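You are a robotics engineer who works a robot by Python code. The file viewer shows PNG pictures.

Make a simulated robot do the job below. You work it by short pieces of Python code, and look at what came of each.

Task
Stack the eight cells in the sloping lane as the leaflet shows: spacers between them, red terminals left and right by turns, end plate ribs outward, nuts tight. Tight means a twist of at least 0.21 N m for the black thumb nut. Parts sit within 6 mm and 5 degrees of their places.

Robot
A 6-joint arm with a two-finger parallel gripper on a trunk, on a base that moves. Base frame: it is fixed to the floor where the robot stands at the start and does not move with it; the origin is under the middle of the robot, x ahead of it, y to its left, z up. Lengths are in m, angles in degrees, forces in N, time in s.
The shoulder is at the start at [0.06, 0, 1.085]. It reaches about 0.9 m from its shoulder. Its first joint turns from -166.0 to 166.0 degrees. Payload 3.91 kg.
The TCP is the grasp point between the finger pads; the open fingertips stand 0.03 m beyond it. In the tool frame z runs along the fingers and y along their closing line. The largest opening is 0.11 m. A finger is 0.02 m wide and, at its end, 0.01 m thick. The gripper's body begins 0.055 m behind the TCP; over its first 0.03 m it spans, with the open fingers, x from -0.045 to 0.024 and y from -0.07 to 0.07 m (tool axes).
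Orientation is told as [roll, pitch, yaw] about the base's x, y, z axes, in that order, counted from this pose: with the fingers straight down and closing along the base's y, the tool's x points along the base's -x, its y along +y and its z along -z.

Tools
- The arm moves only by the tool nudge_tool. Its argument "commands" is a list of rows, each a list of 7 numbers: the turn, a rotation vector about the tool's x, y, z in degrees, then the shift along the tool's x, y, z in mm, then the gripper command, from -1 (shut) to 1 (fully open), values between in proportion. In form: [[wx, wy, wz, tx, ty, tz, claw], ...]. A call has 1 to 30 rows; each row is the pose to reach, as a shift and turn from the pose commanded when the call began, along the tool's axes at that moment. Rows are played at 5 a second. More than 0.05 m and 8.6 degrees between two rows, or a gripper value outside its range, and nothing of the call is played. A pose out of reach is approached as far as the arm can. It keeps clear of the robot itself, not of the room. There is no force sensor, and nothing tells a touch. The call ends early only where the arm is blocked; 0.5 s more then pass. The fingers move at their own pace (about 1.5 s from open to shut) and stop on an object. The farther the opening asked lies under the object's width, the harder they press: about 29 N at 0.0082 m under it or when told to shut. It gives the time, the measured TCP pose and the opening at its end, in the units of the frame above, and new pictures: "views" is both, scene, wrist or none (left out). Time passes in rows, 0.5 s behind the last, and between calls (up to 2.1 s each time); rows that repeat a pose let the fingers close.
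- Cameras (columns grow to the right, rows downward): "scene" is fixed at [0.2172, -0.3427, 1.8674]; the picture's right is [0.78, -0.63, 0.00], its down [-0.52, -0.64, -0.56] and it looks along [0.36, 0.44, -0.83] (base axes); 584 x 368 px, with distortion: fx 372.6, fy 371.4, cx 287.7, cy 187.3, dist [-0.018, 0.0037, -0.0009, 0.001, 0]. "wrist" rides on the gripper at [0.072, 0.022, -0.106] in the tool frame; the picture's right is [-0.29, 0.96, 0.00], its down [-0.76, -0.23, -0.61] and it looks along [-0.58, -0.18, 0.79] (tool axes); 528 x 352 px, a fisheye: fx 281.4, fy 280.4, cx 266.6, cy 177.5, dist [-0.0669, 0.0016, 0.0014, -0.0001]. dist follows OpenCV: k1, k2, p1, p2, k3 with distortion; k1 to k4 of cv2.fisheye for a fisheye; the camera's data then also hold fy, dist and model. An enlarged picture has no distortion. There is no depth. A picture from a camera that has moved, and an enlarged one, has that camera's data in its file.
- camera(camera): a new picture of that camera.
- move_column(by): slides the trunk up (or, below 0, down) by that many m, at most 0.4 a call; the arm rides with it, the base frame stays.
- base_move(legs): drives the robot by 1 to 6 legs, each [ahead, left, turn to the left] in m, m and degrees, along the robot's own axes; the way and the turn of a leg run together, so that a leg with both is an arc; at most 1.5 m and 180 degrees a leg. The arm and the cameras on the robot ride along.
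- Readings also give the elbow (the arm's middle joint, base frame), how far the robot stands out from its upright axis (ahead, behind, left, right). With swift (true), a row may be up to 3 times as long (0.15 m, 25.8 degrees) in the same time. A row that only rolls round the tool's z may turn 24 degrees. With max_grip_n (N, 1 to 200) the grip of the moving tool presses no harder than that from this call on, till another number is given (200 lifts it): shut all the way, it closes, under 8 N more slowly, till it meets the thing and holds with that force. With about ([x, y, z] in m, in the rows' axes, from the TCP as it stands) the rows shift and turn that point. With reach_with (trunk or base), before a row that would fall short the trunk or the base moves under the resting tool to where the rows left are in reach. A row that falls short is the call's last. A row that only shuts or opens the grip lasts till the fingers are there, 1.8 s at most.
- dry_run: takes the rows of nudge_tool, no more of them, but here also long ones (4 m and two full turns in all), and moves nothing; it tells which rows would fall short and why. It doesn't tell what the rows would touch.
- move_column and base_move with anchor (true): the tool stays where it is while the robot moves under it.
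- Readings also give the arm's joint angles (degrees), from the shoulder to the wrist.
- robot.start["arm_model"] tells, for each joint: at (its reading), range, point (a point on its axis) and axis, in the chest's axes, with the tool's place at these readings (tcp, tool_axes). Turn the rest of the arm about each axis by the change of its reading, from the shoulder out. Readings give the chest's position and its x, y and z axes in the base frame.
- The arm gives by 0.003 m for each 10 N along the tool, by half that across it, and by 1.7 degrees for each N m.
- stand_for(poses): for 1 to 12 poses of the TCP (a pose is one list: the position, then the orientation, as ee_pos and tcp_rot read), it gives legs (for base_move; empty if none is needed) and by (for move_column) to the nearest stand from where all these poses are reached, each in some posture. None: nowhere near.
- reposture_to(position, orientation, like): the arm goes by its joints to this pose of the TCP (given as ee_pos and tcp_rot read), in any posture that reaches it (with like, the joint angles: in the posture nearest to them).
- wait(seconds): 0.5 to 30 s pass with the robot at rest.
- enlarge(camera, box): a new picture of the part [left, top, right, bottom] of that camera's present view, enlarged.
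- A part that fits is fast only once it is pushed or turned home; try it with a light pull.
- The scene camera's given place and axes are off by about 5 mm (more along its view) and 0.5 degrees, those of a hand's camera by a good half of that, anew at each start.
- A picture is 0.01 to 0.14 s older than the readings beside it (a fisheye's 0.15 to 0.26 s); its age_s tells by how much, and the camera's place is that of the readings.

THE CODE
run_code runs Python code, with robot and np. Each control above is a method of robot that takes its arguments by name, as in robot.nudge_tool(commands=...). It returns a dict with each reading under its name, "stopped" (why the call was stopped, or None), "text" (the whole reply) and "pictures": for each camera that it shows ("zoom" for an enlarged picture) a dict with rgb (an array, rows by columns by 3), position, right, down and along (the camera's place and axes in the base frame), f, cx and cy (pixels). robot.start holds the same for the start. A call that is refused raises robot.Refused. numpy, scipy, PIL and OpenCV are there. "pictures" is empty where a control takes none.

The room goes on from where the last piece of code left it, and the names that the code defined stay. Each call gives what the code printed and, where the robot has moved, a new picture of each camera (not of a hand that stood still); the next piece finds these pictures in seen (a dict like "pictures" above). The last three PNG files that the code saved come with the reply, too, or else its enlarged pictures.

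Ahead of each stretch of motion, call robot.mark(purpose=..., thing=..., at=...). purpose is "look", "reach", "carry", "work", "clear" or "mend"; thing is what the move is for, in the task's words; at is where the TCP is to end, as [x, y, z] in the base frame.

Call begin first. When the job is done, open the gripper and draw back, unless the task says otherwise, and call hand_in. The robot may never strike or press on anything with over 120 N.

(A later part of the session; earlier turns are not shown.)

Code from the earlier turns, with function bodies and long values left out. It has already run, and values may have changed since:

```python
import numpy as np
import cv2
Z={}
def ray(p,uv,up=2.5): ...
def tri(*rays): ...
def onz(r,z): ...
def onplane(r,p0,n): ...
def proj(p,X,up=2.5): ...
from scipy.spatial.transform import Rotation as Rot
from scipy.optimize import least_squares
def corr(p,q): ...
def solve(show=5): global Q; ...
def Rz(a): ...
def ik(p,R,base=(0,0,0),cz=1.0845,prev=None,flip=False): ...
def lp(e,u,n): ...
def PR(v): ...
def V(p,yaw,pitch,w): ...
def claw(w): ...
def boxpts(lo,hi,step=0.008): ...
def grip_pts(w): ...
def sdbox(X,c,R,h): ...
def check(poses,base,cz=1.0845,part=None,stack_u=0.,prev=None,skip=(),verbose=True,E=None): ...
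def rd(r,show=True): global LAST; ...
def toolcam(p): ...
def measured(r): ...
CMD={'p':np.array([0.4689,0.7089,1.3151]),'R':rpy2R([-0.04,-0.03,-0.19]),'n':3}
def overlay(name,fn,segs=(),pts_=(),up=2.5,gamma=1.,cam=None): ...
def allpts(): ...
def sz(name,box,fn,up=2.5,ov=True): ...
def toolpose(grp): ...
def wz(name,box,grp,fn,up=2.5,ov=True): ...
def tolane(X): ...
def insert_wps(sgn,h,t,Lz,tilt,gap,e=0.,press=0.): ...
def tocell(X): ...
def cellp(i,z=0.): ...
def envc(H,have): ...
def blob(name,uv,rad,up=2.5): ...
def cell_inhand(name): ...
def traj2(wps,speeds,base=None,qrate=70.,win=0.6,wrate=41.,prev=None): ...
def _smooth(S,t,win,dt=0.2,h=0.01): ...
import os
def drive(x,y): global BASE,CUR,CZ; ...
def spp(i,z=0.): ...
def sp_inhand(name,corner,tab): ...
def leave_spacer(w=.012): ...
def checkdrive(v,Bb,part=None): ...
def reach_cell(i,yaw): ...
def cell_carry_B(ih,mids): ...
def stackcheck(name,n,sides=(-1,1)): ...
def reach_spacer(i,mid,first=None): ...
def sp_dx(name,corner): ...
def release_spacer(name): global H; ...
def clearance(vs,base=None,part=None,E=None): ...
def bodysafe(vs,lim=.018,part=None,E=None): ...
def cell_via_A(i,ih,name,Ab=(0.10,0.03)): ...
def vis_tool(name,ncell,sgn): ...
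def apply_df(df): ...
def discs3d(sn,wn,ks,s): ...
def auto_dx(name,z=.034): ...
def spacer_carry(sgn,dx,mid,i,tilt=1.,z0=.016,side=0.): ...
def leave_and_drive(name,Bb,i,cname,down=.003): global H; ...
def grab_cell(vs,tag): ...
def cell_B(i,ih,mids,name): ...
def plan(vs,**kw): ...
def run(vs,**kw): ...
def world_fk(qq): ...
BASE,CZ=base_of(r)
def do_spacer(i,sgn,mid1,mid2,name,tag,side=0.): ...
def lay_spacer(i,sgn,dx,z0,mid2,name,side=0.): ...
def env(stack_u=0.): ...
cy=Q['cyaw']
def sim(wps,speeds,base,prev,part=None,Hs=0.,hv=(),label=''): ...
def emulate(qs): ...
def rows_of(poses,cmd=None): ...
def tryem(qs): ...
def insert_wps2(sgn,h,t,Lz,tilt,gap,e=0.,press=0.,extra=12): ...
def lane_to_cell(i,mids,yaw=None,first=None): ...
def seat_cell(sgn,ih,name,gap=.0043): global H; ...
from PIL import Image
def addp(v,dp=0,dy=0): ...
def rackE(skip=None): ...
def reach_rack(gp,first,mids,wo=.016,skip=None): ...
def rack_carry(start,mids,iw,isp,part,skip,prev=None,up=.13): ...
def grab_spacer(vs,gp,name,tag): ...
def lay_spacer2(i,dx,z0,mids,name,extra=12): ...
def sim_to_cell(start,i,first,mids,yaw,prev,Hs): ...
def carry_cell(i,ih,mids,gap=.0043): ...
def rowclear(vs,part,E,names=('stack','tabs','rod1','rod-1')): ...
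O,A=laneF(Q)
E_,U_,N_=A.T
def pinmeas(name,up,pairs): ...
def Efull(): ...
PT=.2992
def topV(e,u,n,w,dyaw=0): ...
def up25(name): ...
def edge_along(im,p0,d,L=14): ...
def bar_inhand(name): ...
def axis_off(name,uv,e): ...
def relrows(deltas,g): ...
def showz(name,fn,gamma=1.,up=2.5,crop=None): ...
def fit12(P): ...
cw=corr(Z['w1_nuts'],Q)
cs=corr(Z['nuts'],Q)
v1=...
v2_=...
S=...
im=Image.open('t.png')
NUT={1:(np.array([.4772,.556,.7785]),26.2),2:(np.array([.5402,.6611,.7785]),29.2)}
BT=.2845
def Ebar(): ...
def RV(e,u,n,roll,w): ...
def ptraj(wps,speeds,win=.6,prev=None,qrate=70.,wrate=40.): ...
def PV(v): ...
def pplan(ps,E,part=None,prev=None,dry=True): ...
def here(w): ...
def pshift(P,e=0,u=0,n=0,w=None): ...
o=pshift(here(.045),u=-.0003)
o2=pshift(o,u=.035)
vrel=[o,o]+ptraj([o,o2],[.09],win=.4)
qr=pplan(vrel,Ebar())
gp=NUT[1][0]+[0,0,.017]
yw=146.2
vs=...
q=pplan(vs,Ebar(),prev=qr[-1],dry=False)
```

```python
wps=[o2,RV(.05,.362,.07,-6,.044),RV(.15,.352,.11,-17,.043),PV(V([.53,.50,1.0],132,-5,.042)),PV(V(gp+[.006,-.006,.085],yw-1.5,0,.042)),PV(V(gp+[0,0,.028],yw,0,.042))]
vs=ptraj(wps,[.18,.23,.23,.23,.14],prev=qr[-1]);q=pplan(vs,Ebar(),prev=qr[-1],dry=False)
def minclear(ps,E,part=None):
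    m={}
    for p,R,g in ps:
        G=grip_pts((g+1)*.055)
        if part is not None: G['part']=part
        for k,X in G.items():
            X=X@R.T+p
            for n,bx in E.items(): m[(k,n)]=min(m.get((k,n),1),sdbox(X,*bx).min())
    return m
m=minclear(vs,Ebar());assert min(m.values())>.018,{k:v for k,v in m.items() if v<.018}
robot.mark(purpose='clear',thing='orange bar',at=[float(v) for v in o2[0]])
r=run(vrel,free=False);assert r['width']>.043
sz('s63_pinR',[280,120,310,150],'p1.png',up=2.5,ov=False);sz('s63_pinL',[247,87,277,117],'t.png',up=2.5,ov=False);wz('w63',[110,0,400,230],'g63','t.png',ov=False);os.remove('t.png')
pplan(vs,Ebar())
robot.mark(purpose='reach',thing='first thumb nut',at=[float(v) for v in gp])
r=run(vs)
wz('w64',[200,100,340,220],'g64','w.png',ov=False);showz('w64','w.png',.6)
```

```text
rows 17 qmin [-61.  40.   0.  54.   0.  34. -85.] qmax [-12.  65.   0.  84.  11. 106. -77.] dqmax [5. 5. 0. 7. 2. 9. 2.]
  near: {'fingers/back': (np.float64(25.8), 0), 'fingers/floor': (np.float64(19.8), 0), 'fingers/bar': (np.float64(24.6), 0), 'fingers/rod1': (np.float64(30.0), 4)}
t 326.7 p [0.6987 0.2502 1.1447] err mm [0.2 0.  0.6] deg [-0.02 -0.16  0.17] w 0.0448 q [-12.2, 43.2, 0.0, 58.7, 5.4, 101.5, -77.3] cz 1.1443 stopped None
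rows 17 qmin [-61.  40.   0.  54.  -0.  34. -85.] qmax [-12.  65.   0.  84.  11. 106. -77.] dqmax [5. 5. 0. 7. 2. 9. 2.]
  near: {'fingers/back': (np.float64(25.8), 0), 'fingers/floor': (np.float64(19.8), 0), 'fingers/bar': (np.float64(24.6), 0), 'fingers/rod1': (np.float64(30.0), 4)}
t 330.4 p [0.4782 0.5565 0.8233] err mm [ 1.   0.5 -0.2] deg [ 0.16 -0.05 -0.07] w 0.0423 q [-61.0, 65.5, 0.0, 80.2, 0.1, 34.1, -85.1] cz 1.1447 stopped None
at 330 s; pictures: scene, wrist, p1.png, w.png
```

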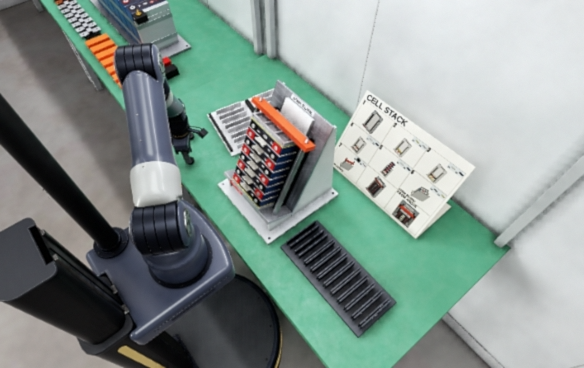

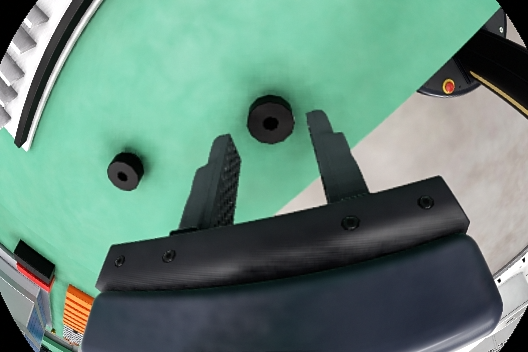

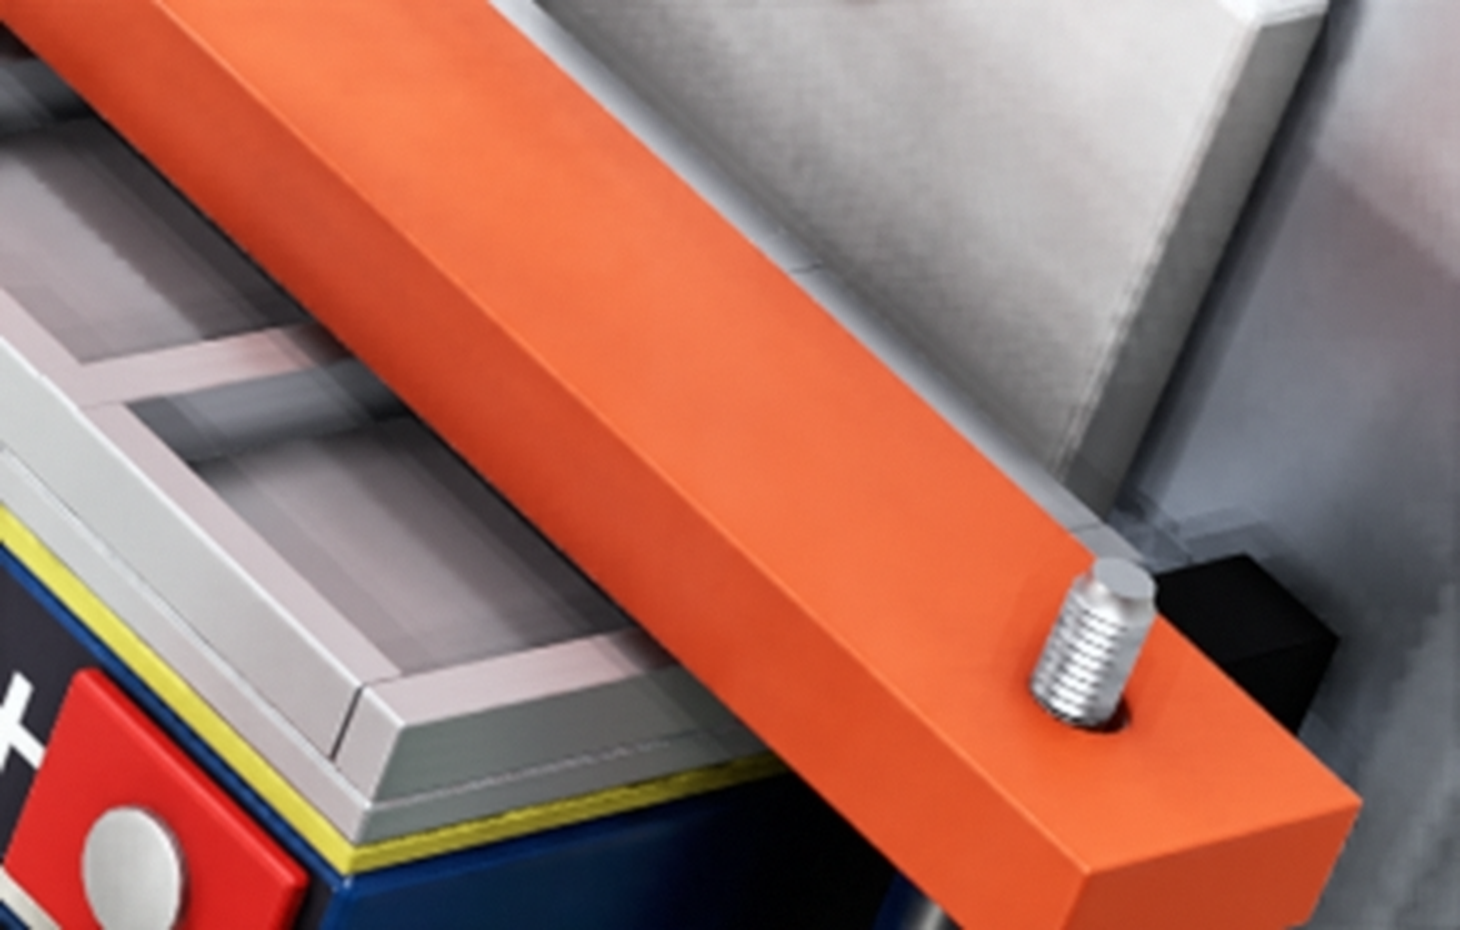

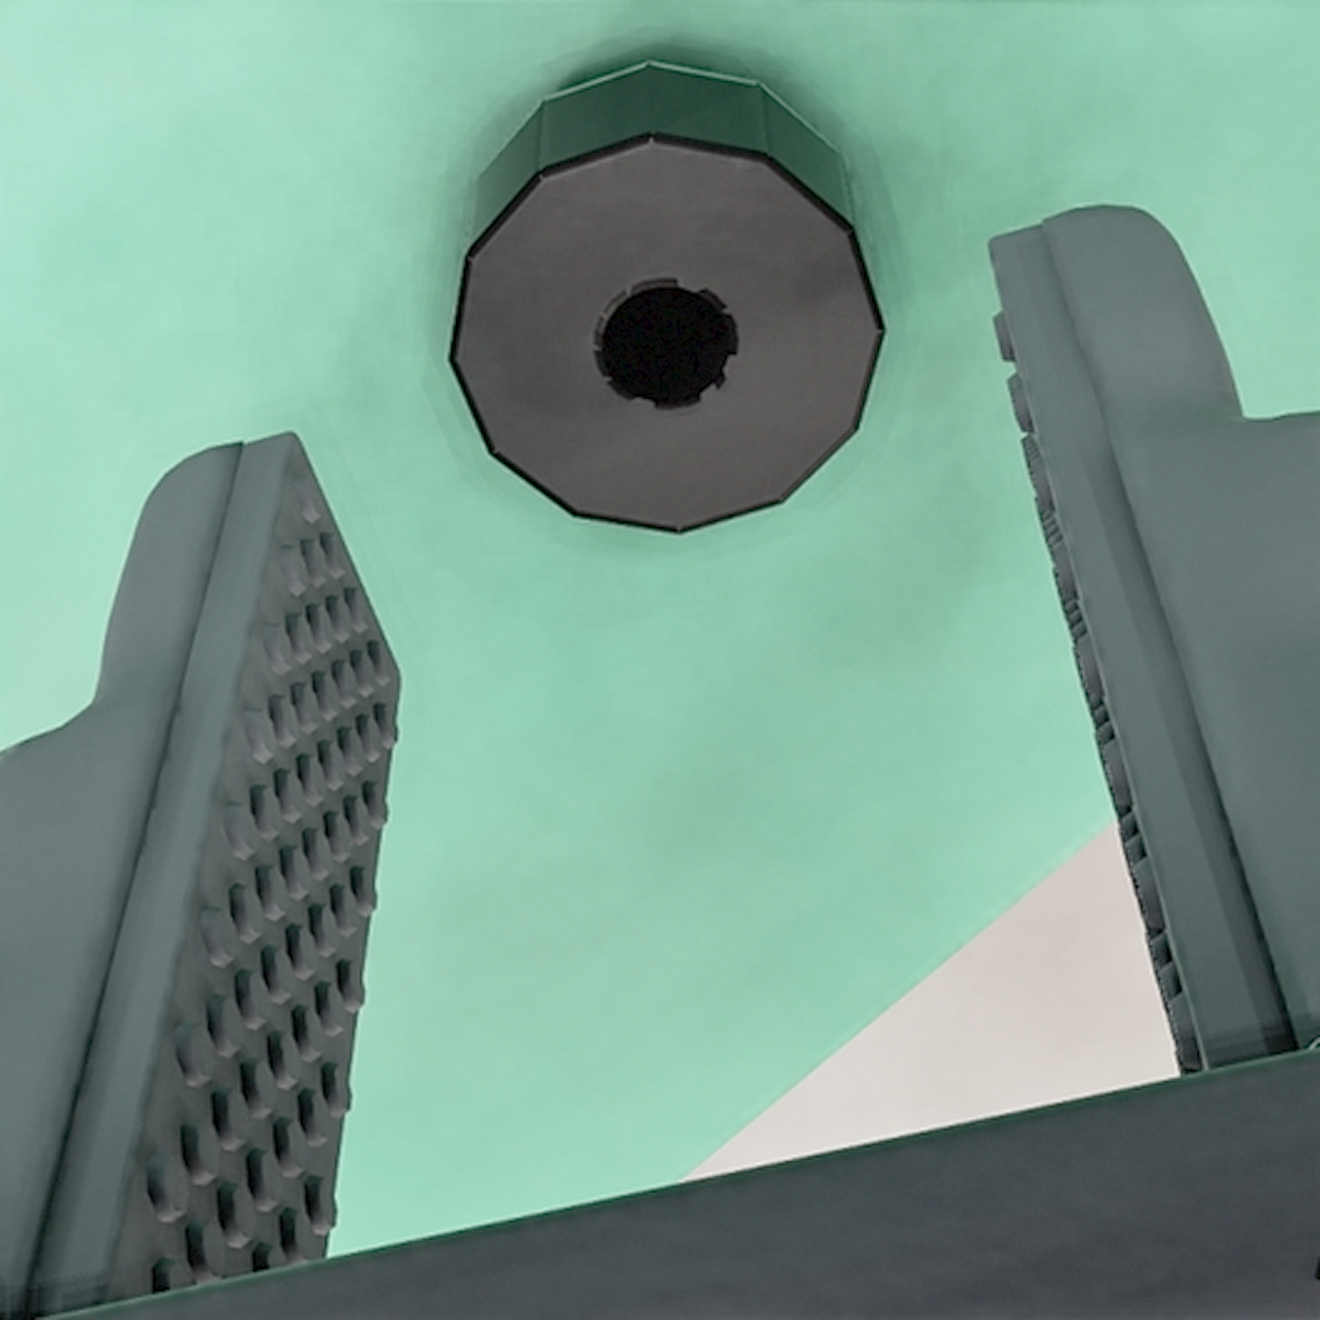

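```python
vtx=np.array([(651,133),(768,153),(853,230),(885,331),(860,429),(783,503),(680,534),(574,516),(492,455),(449,360),(467,258),(540,172)],float)
c=corr(toolcam(Z['w64']),Q)
for z in(.0435,.0448,.046):
    P=np.array([onz(ray(c,p),z) for p in vtx])[:,:2];c_,R_,a_=fit12(P)
    hs=[least_squares(lambda h:proj(c,np.r_[P[i],z+h[0]])[0]-np.array(uv),[.012]).x[0] for i,uv in((0,(649,61)),(1,(761,82)),(11,(542,101)))]
    print(z,(1000*c_).round(2),'corners %.2f flats %.2f'%(2000*R_,2000*R_*np.cos(np.pi/12)),'angle %.1f'%a_,'h',np.round(1000*np.array(hs),1))
    print('  hole',np.linalg.norm(onz(ray(c,np.array([596,345.])),z)-onz(ray(c,np.array([738,338.])),z)))
wz('w64_h',[255,108,287,138],'g64','w.png',ov=False);showz('w64_h','w.png',.4)
wz('w64_n2',[100,145,150,195],'g64','t.png',ov=False);showz('w64_n2','t.png',.55)
sz('s64_n1',[180,151,200,171],'n1.png',up=2.5,ov=False);showz('s64_n1','n1.png',.55)
```

```text
0.0435 [1.98 0.08] corners 29.19 flats 28.20 angle 12.4 h [12.6 12.2 12.1]
  hole 0.00947592613099813
0.0448 [ 1.36 -0.09] corners 29.44 flats 28.44 angle 12.4 h [12.7 12.3 12.2]
  hole 0.00955670083639686
0.046 [ 0.79 -0.24] corners 29.67 flats 28.66 angle 12.4 h [12.8 12.4 12.3]
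  hole 0.009631262102918772
at 330 s; pictures: w.png, t.png, n1.png
```

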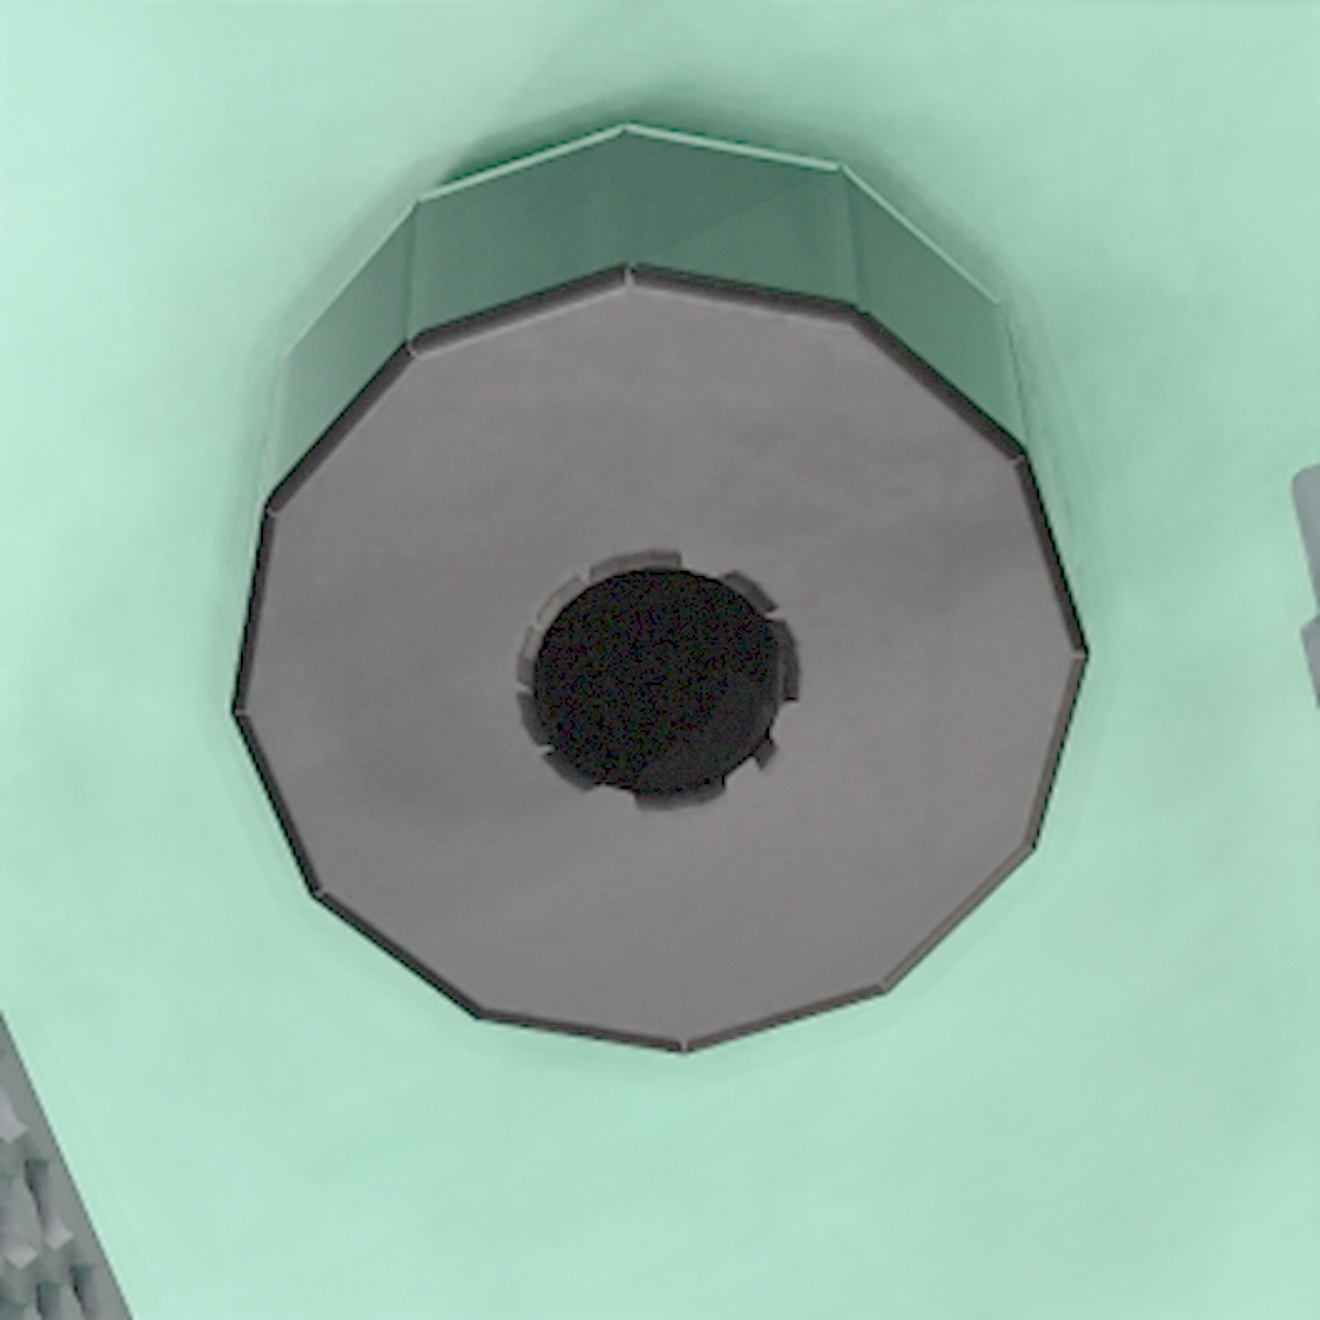

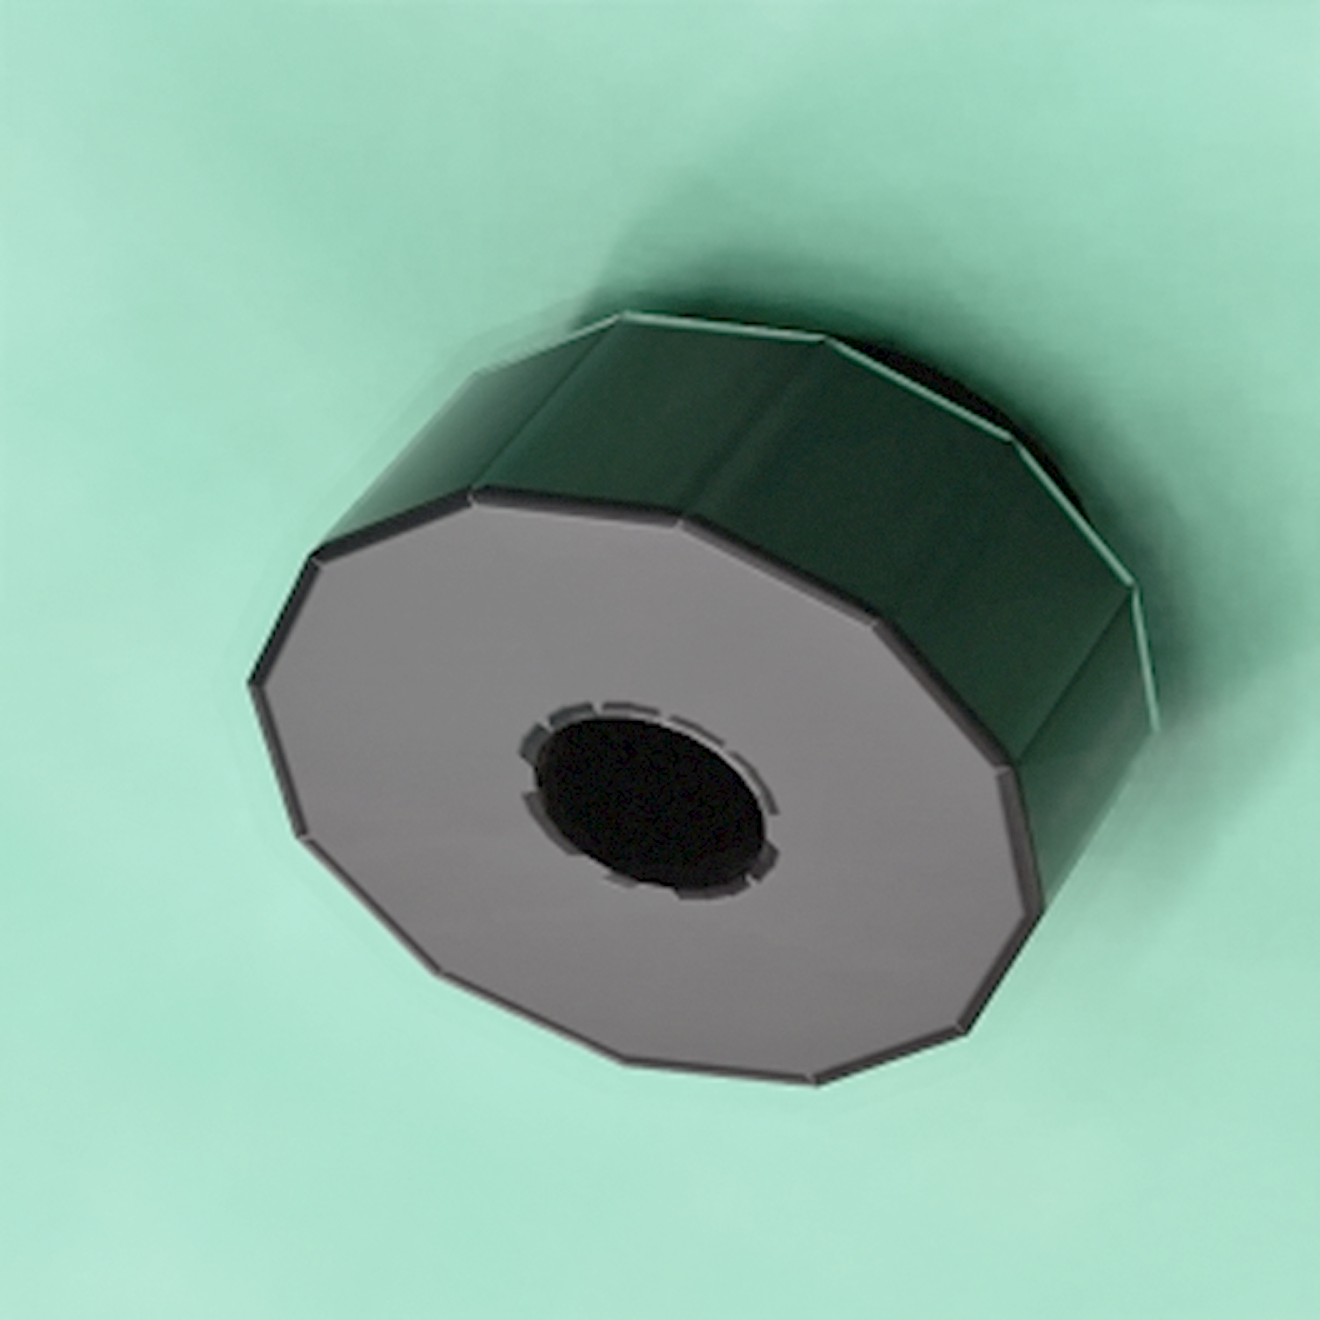

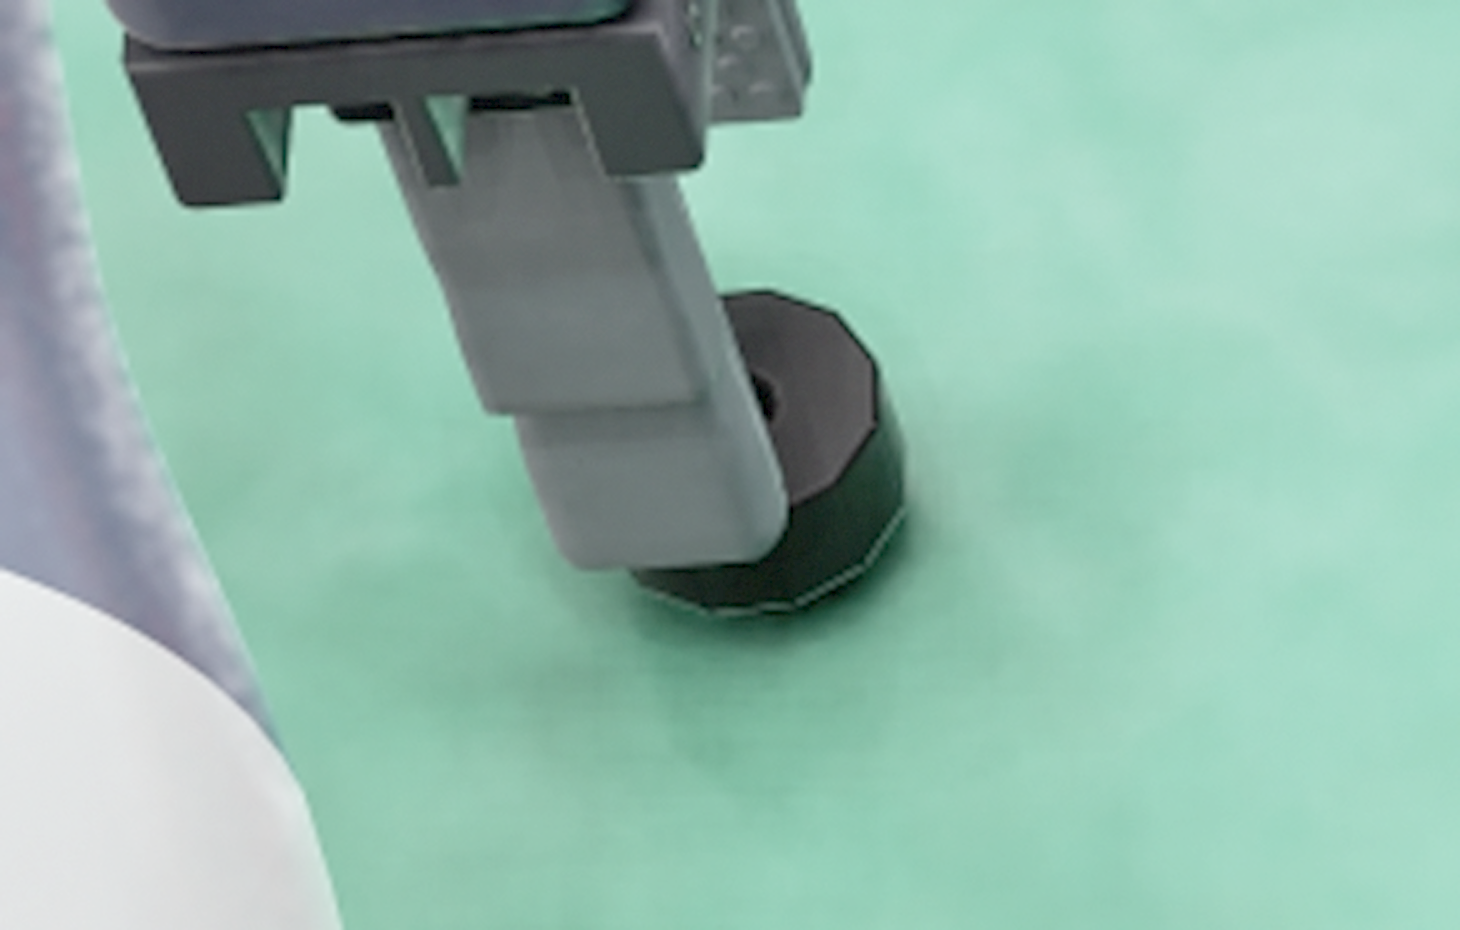

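```python
vt2=np.array([(473,486),(683,513),(880,617),(1014,765),(1043,914),(968,1035),(819,1087),(624,1066),(436,973),(297,836),(247,683),(311,555)],float)
c2=corr(toolcam(Z['w64_n2']),Q);D12=np.linalg.norm(NUT[1][0]-NUT[2][0])
for z in(.0435,.0448,.046):
    a,_,_=fit12(np.array([onz(ray(c,p),z) for p in vtx])[:,:2]);b,R_,an=fit12(np.array([onz(ray(c2,p),z) for p in vt2])[:,:2])
    print(z,round(1000*(np.linalg.norm(a-b)-D12),2),R_*2,an,b)
cs=corr(Z['s64_n1'],Q);cw=corr(Z['w64'],Q)
def toolrows(ds,g):
    """(x,y,z [m], roll [deg]) in the tool's axes from the present command"""
    gs=g if isinstance(g,(list,tuple)) else [g]*len(ds)
    return [(CMD['p']+CMD['R']@np.array(d[:3]),CMD['R']@Rz(d[3]),gg) for d,gg in zip(ds,gs)]
fs=[.12,.42,.75,.95,1,1,1]
ds=[(.0013*min(1,1.4*f),-.0001,.0275*f,-2.6*min(1,1.4*f)) for f in fs]
r=run(toolrows(ds,[claw(.042)]*6+[-1]),free=False)
wz('w65',[220,110,330,210],'g65','w.png',ov=False);showz('w65','w.png',.55)
```

```text
0.0435 -2.99 0.029290805490521436 10.031889807000217 [-0.004  -0.1193]
0.0448 -1.97 0.02954048622374802 10.031889807000223 [-0.0046 -0.1205]
0.046 -1.03 0.029770960746726412 10.031889807000246 [-0.0052 -0.1216]
t 332.4 p [0.4787 0.5559 0.7962] err mm [-0.1  0.3  0.3] deg [-0.23  0.09 -0.2 ] w 0.0278 q [-60.9, 69.3, 0.0, 78.3, 0.1, 32.5, -87.6] cz 1.1447 stopped None
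at 332 s; pictures: scene, wrist, w.png
```

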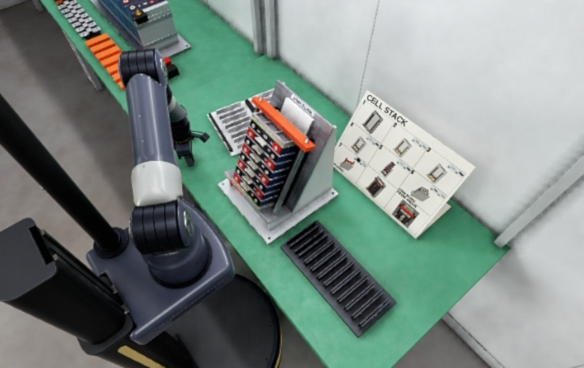

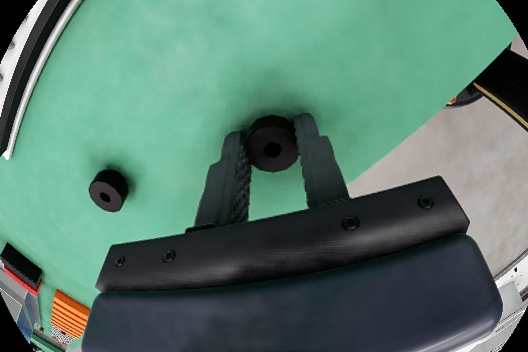

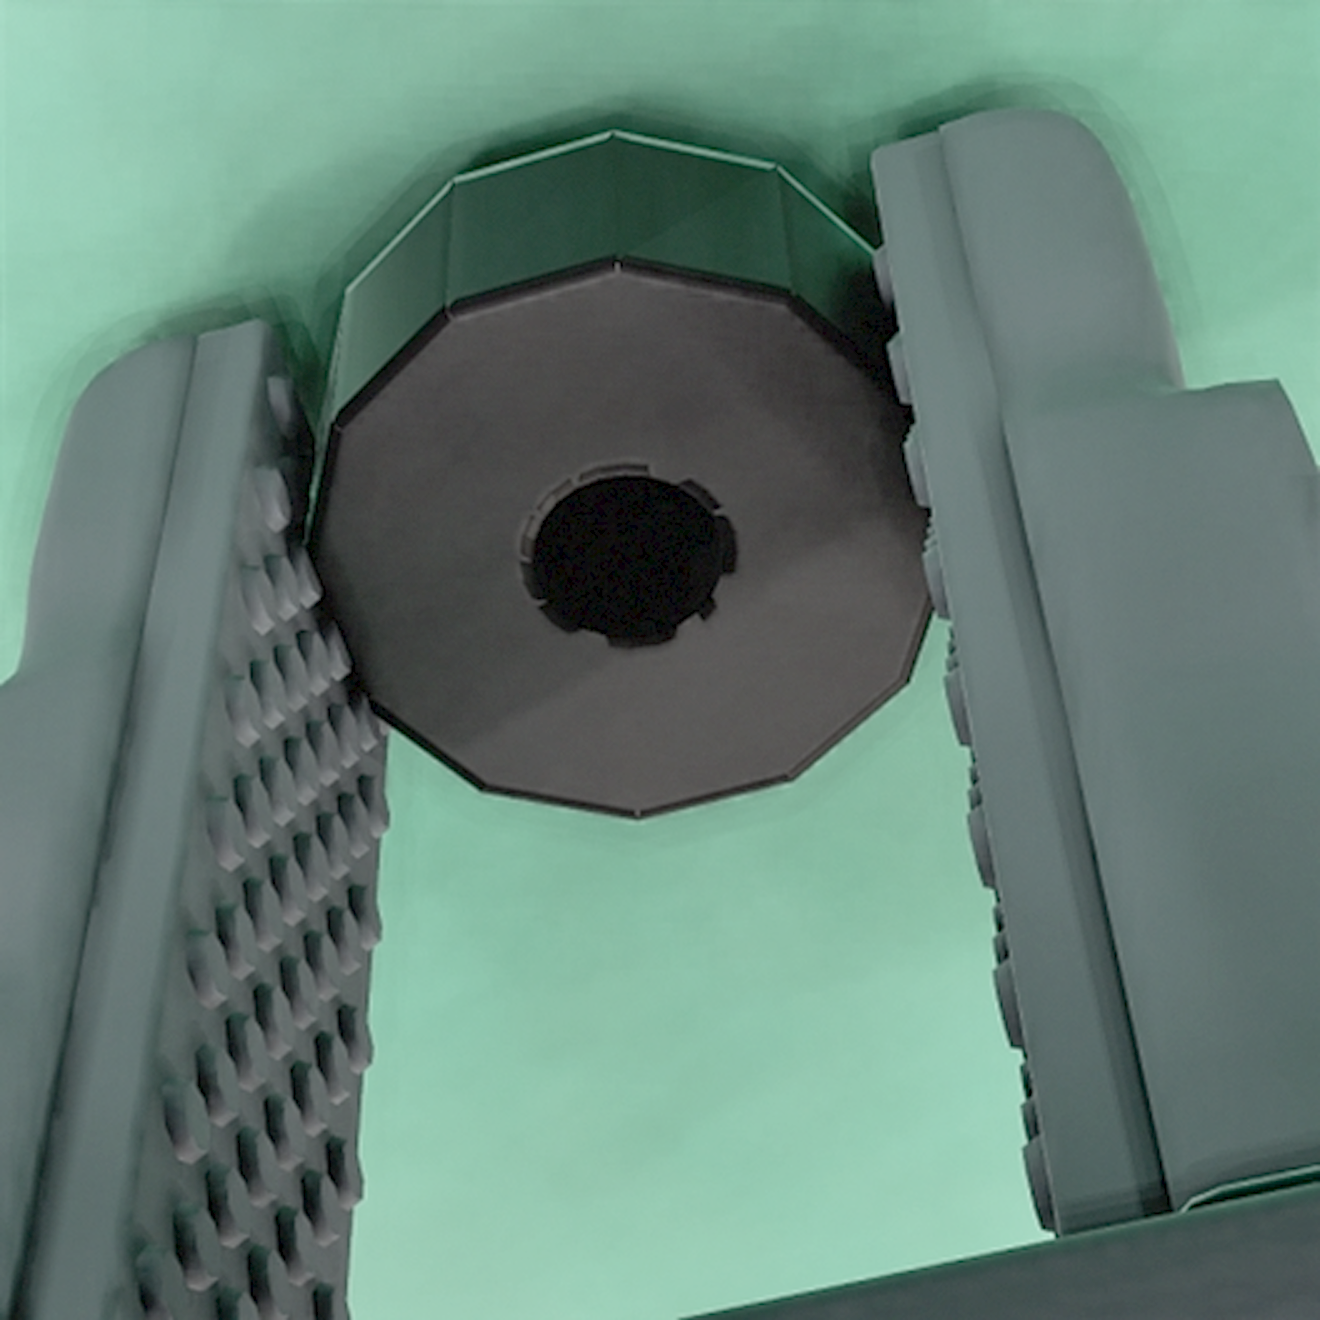

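```python
def nutfit(name,top,bot=(),R=.015,x0=(0,0,.019,15),cam=None,verbose=True):
    c=cam or corr(toolcam(Z[name]),Q)
    def ring(x,h): 
        t=np.radians(x[3]+30*np.arange(12));return np.stack([x[0]+R*np.cos(t),x[1]+R*np.sin(t),np.full(12,x[2]+h)],1)
    def f(x):
        out=[]
        for L_,h in((top,0),(bot,x[4])):
            uv=proj(c,ring(x,h))
            for p in L_: d=uv-np.array(p);out+=list(d[np.argmin((d**2).sum(1))])
        return np.r_[out,(x[4]-.012)*100]
    s=least_squares(f,np.r_[x0,.012],x_scale=[1e-3,1e-3,1e-3,1,1e-3])
    if verbose: print('R',R,'x %.2f y %.2f z %.2f'%tuple(1000*s.x[:3]),'ang %.2f h %.1f'%(s.x[3],1000*s.x[4]),'rms %.1f'%s.fun.std())
    return s.x
top=[(618,256),(793,291),(910,682),(792,780),(638,821),(483,791),(335,420),(448,306)];bot=[(613,130),(777,165),(453,181),(346,291)]
for R in(.0145,.01475,.015):
    nutfit('w65',top,bot,R);nutfit('w64',vtx,[(649,61),(761,82),(542,101)],R,(0,0,.046,12))
sz('s65_n1',[180,151,200,171],'n1.png',up=2.5,ov=False);showz('s65_n1','n1.png',.55)
```

```text
R 0.0145 x 1.71 y 0.63 z 13.52 ang 14.23 h 12.2 rms 1.3
R 0.0145 x 2.54 y 0.22 z 42.35 ang 12.33 h 12.4 rms 1.2
R 0.01475 x 0.45 y 0.30 z 15.64 ang 14.23 h 12.4 rms 1.3
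R 0.01475 x 1.29 y -0.12 z 44.96 ang 12.33 h 12.6 rms 1.2
R 0.015 x -0.82 y -0.02 z 17.75 ang 14.23 h 12.6 rms 1.3
R 0.015 x 0.04 y -0.45 z 47.57 ang 12.33 h 12.9 rms 1.2
at 332 s; pictures: n1.png
```

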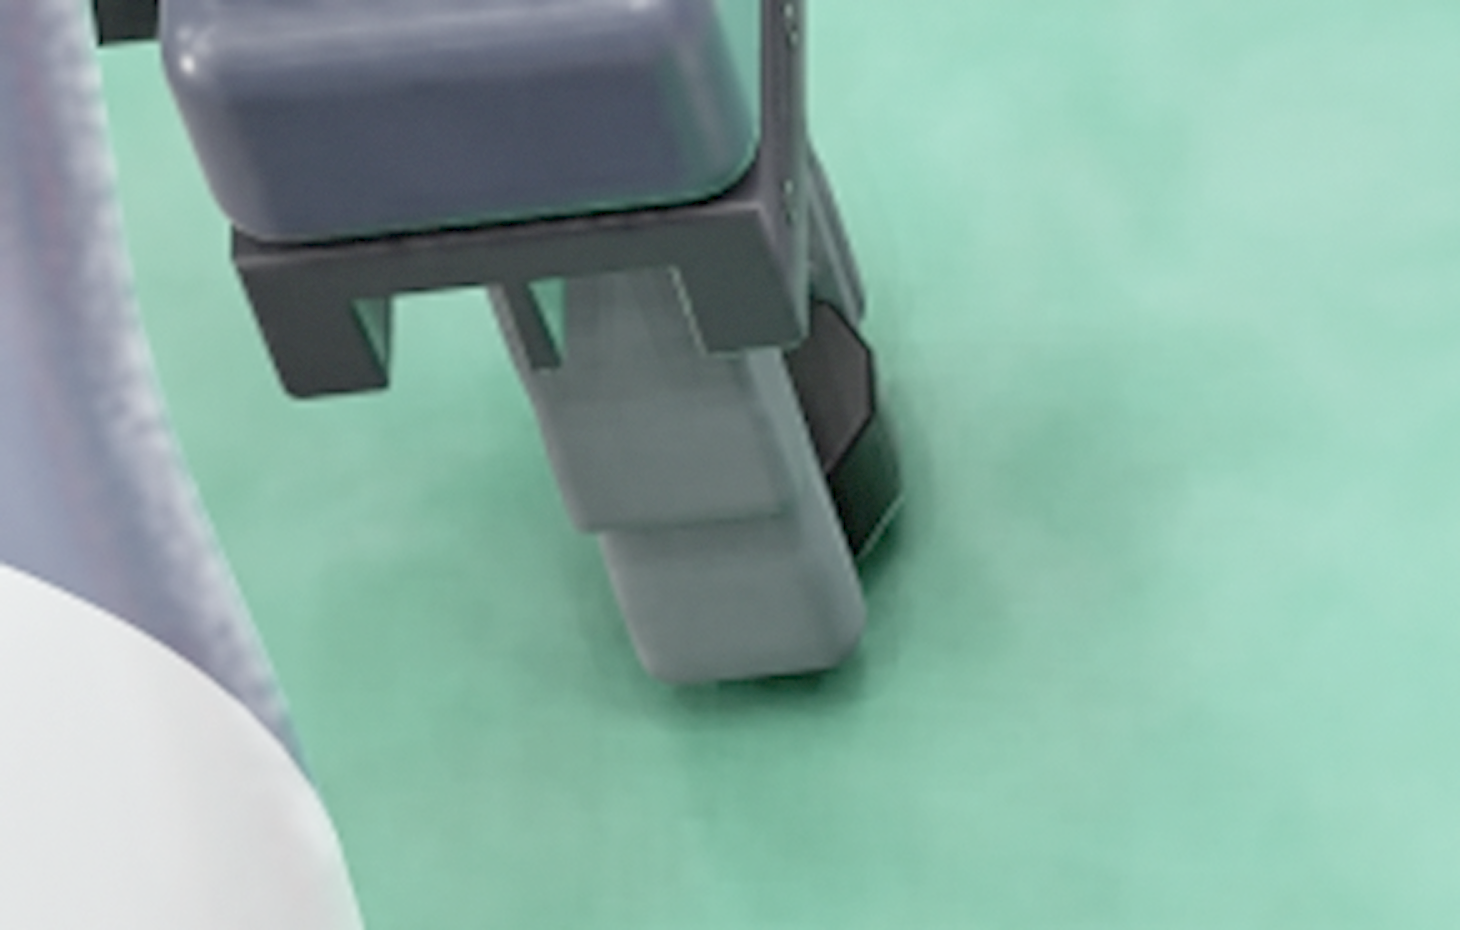

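```python
NB=.0353;nx=np.array([-.0008,0,0])
def nutP(e,ub,n,roll,w=0,off=None):
    """pose with the nut's axis on (e,n) and its underside at ub"""
    p,R,g=RV(e,ub+NB,n,roll,w);off=nx if off is None else off
    return (p-R@off,R,g)
nutpart=boxpts((-.014,-.014,.0178),(.014,.014,NB),.004)
P0=here(0);up=(P0[0]+[0,0,.05],P0[1],-1)
hovL=nutP(.105,PT+.004,.051,-100)
ps=ptraj([P0,up,PV(V([.53,.525,1.02],165,-7,0))[:1]+(Rot.from_rotvec(.5*Rot.from_matrix(hovL[1]@P0[1].T).as_rotvec()).as_matrix()@P0[1],-1),nutP(.16,PT+.04,.085,-95),nutP(.105,PT+.024,.052,-100),hovL],[.16,.23,.23,.16,.06])
ps+=[ps[-1]]
q=pplan(ps,Ebar(),part=nutpart);m=minclear(ps[3:-6],Ebar(),nutpart);print({k:round(1000*v) for k,v in m.items() if v<.03})
assert min(m.values())>.015
robot.mark(purpose='carry',thing='first thumb nut',at=[float(v) for v in nutP(.105,PT-.003,.051,-100)[0]])
r=run(ps)
print(tolane(measured(r)[0]).round(1),tolane(hovL[0]).round(1))
wz('w66',[170,40,380,220],'g66','w.png',ov=False);showz('w66','w.png',.7)
sz('s66_pinL',[247,82,277,112],'p2.png',up=2.5,ov=False);showz('s66_pinL','p2.png',.7)
```

```text
rows 19 qmin [ -61.   43.    0.   42.    0.   32. -166.] qmax [-22.  69.   0.  82.  12. 110. -88.] dqmax [ 4.  5.  0.  9.  3.  9. 10.]
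  near: {'fingers/table': (np.float64(7.0), 0), 'part/table': (np.float64(1.7), 0), 'fingers/rod1': (np.float64(10.6), 17), 'part/rod1': (np.float64(5.3), 17), 'part/bar': (np.float64(18.7), 17), 'fingers/bar': (np.float64(24.0), 17)}
{}
t 336.4 p [0.7024 0.3558 1.1445] err mm [1.  0.2 0.6] deg [-0.   -0.09 -0.16] w 0.0277 q [-22.2, 49.0, 0.0, 48.6, 9.6, 104.5, -166.2] cz 1.1465 stopped None
[105.4 339.5  49.6] [105.1 338.5  50.2]
at 336 s; pictures: scene, wrist, w.png, p2.png
```

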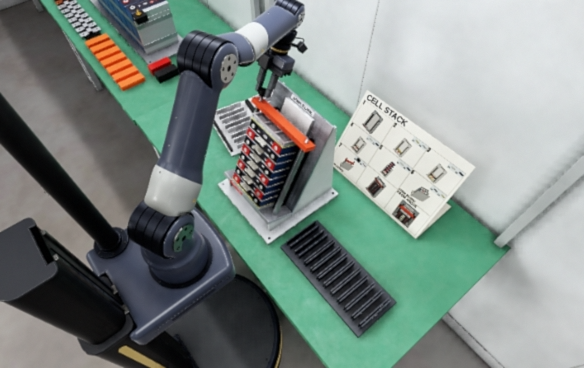

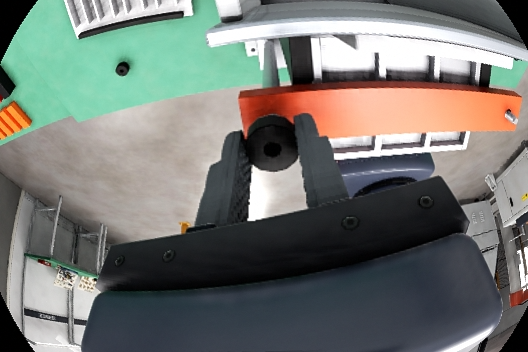

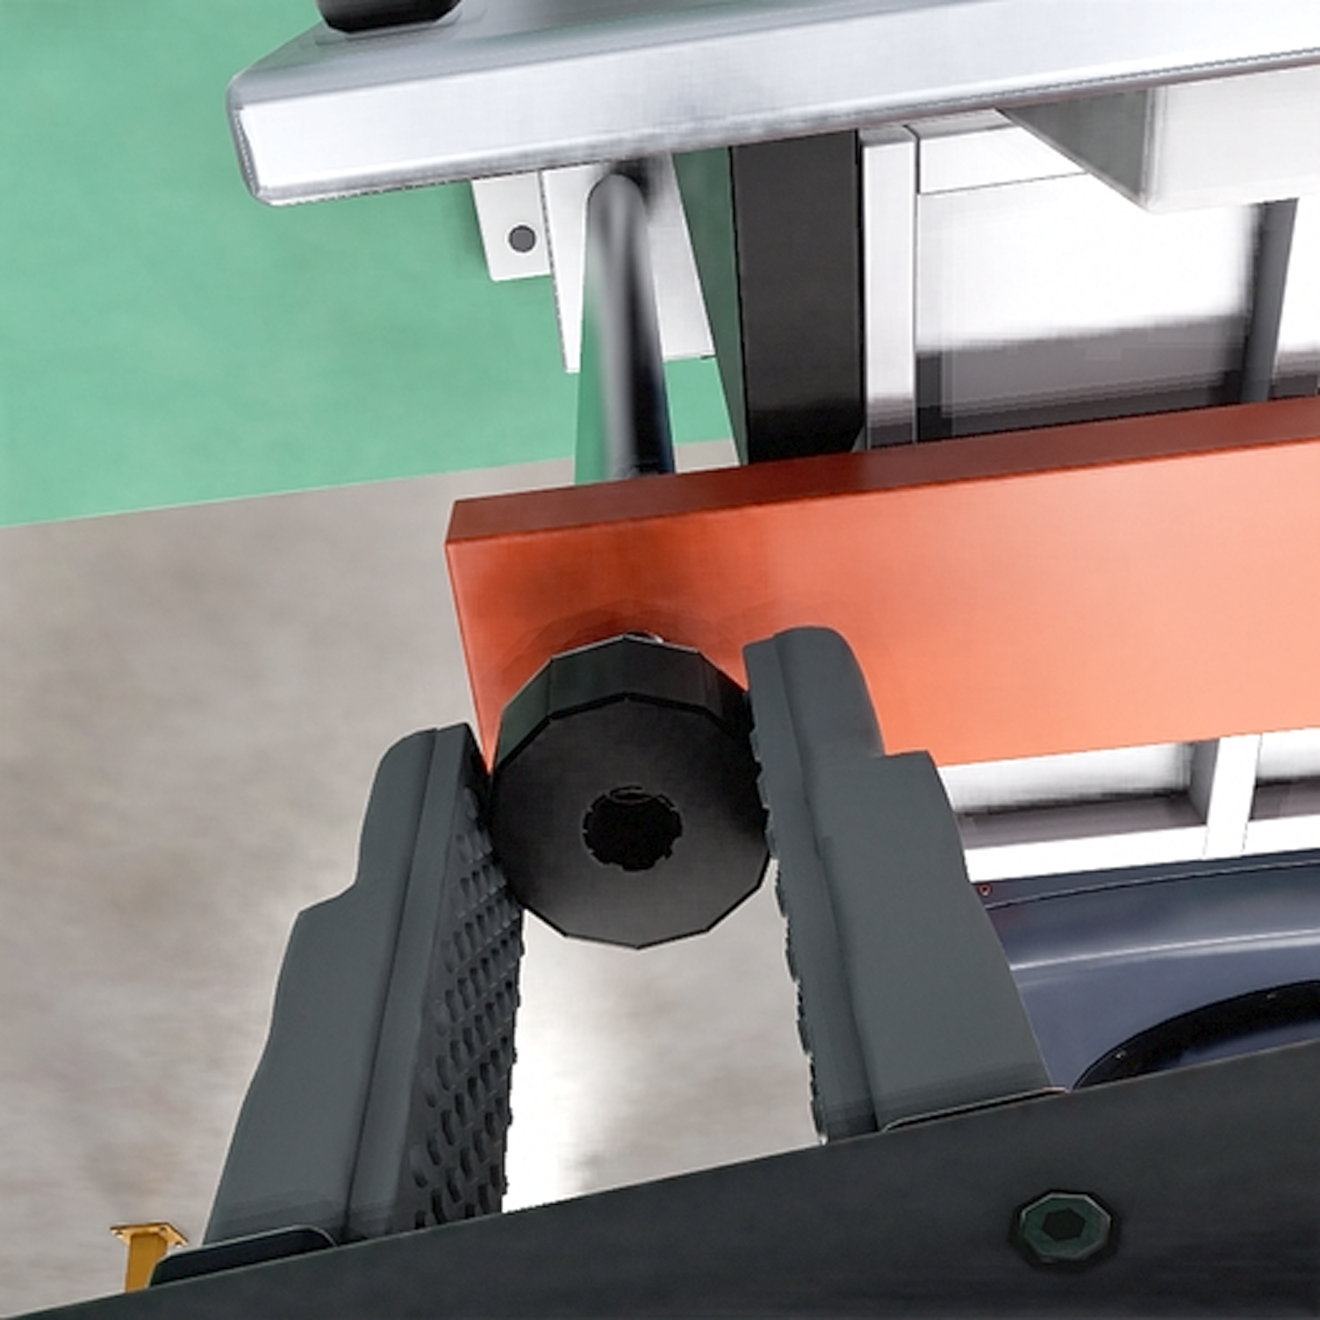

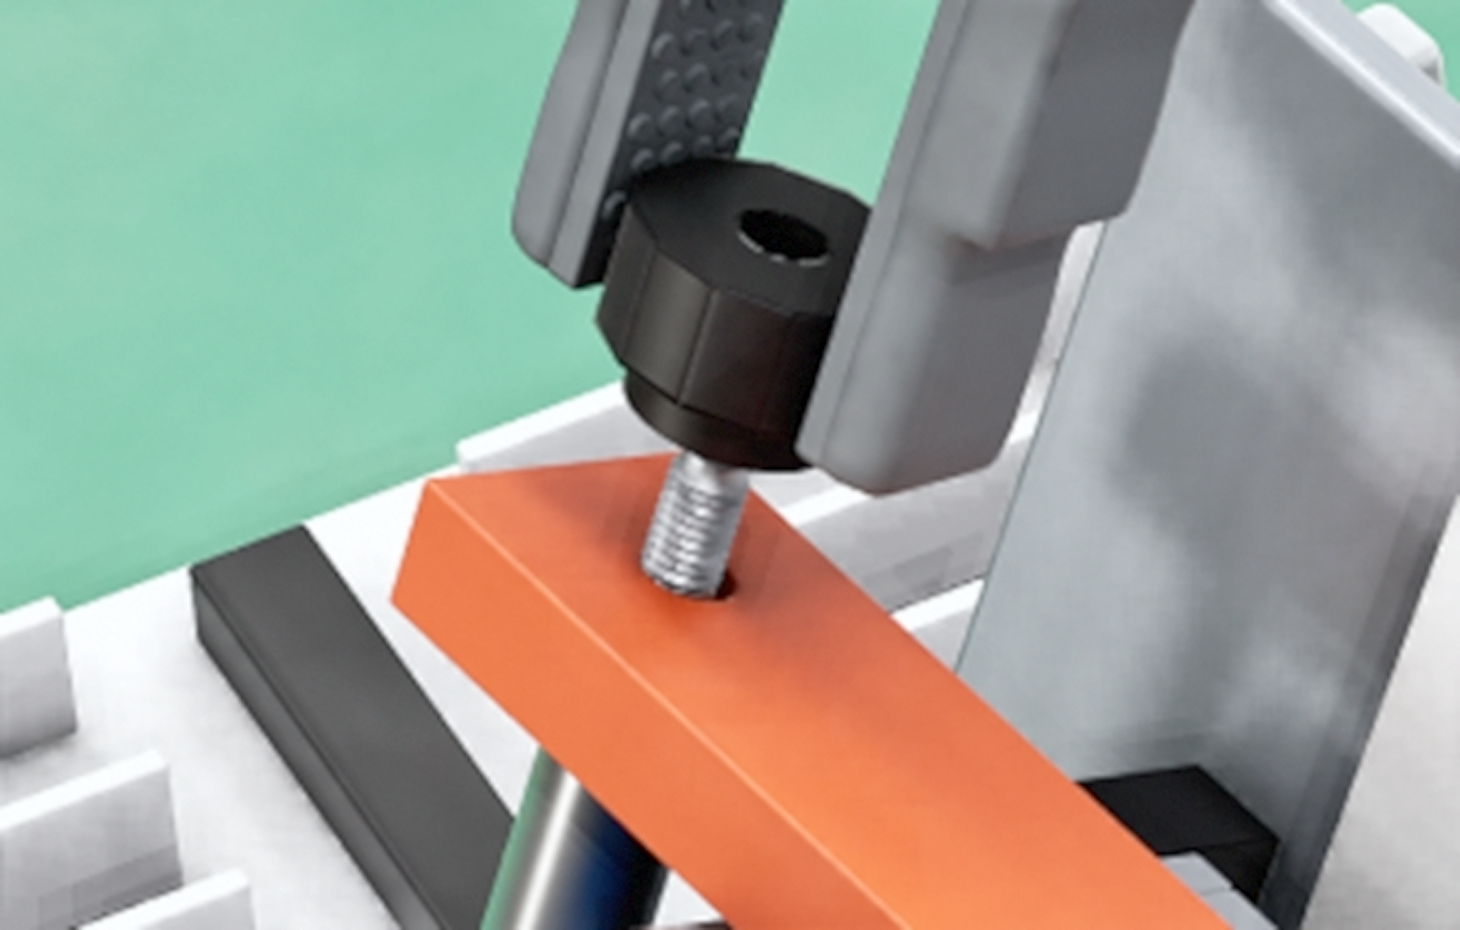

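```python
print('nut top',axis_off('s66_pinL',(783.5,237),.105),'hole',axis_off('s66_pinL',(688.5,577),.105))
cw=corr(Z['w66'],Q);pt,Rt=toolpose('g66')
im=up25('w66');rg=im[...,0]-im[...,1]
# bar's top front edge, top back edge, bottom back edge, left end
def lanept(uv,u): return tolane(onplane(ray(cw,np.array(uv,float)),lp(0,u,0),U_))
fr=[edge_along(rg,(x,767-(x-940)*39/380),(0,1))[0] for x in(960,1050,1150,1250,1310)]
bb=[edge_along(rg,(x,501-(x-455)*104/865),(0,1),8)[0] for x in(480,540,800,1000,1250)]
le=[edge_along(rg,(446+(y-545)*42/225,y),(1,0),8)[0] for y in(570,620,680,720)]
for u in(.2835,.2845,.2855):
    print(u,'front n',np.round([lanept(p,u)[2] for p in fr],1),'back(bottom) n',np.round([lanept(p,u-.012)[2] for p in bb],1),'end e',np.round([lanept(p,u)[0] for p in le],1),'corner',lanept((446,545),u).round(1))
g=im.mean(2)
for y in(300,400,460):
    l=edge_along(im[...,0],(583-(y-330)*8/150,y),(1,0),8)[0];r_=edge_along(g,(660+(y-330)*15/140,y),(1,0),8)[0]
    d=ray(cw,l)[1]+ray(cw,r_)[1];d/=np.linalg.norm(d);X=onplane((cw['position'],d),lp(0,0,.051),N_);print('rod',tolane(X).round(1),'dia',(np.linalg.norm(X-cw['position'])*np.linalg.norm(ray(cw,l)[1]-ray(cw,r_)[1])*1000).round(1))
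x=nutfit('w66',[(629,693),(703,707),(733,932),(638,950),(565,937),(551,717)],[(625,635),(697,651),(552,657)])
print('nut axis at its underside',tolane(pt+Rt@np.array([x[0],x[1],NB])).round(1),'top',tolane(pt+Rt@x[:3]).round(1),'tilt',(Rt[:,2]@A*57.3).round(2))
```

```text
nut top ('off 0.26 along', array([ 0.72, -0.  ,  0.69]), 'u 321.4') hole ('off -0.90 along', array([0.72, 0.  , 0.69]), 'u 284.9')
0.2835 front n [69.1 69.1 69.1 69.1 69.1] back(bottom) n [32.4 32.4 32.2 32.2 32.3] end e [124.7 124.7 124.8 124.8] corner [124.4 283.5  33.3]
0.2845 front n [68.5 68.5 68.5 68.5 68.5] back(bottom) n [32.  32.  31.9 31.9 32. ] end e [124.6 124.5 124.6 124.6] corner [124.3 284.5  32.9]
0.2855 front n [67.9 67.9 67.9 67.9 67.9] back(bottom) n [31.7 31.7 31.6 31.6 31.6] end e [124.4 124.4 124.4 124.5] corner [124.1 285.5  32.6]
rod [105.3  99.8  51. ] dia 15.9
rod [105.1 174.1  51. ] dia 16.1
rod [105. 207.  51.] dia 16.1
R 0.015 x -0.23 y 0.48 z 16.73 ang 12.43 h 12.5 rms 5.0
nut axis at its underside [104.9 304.2  49.7] top [104.9 322.7  49.7] tilt [  0.06 -57.3   -0.09]
at 336 s; pictures: none, as the robot has not moved
```

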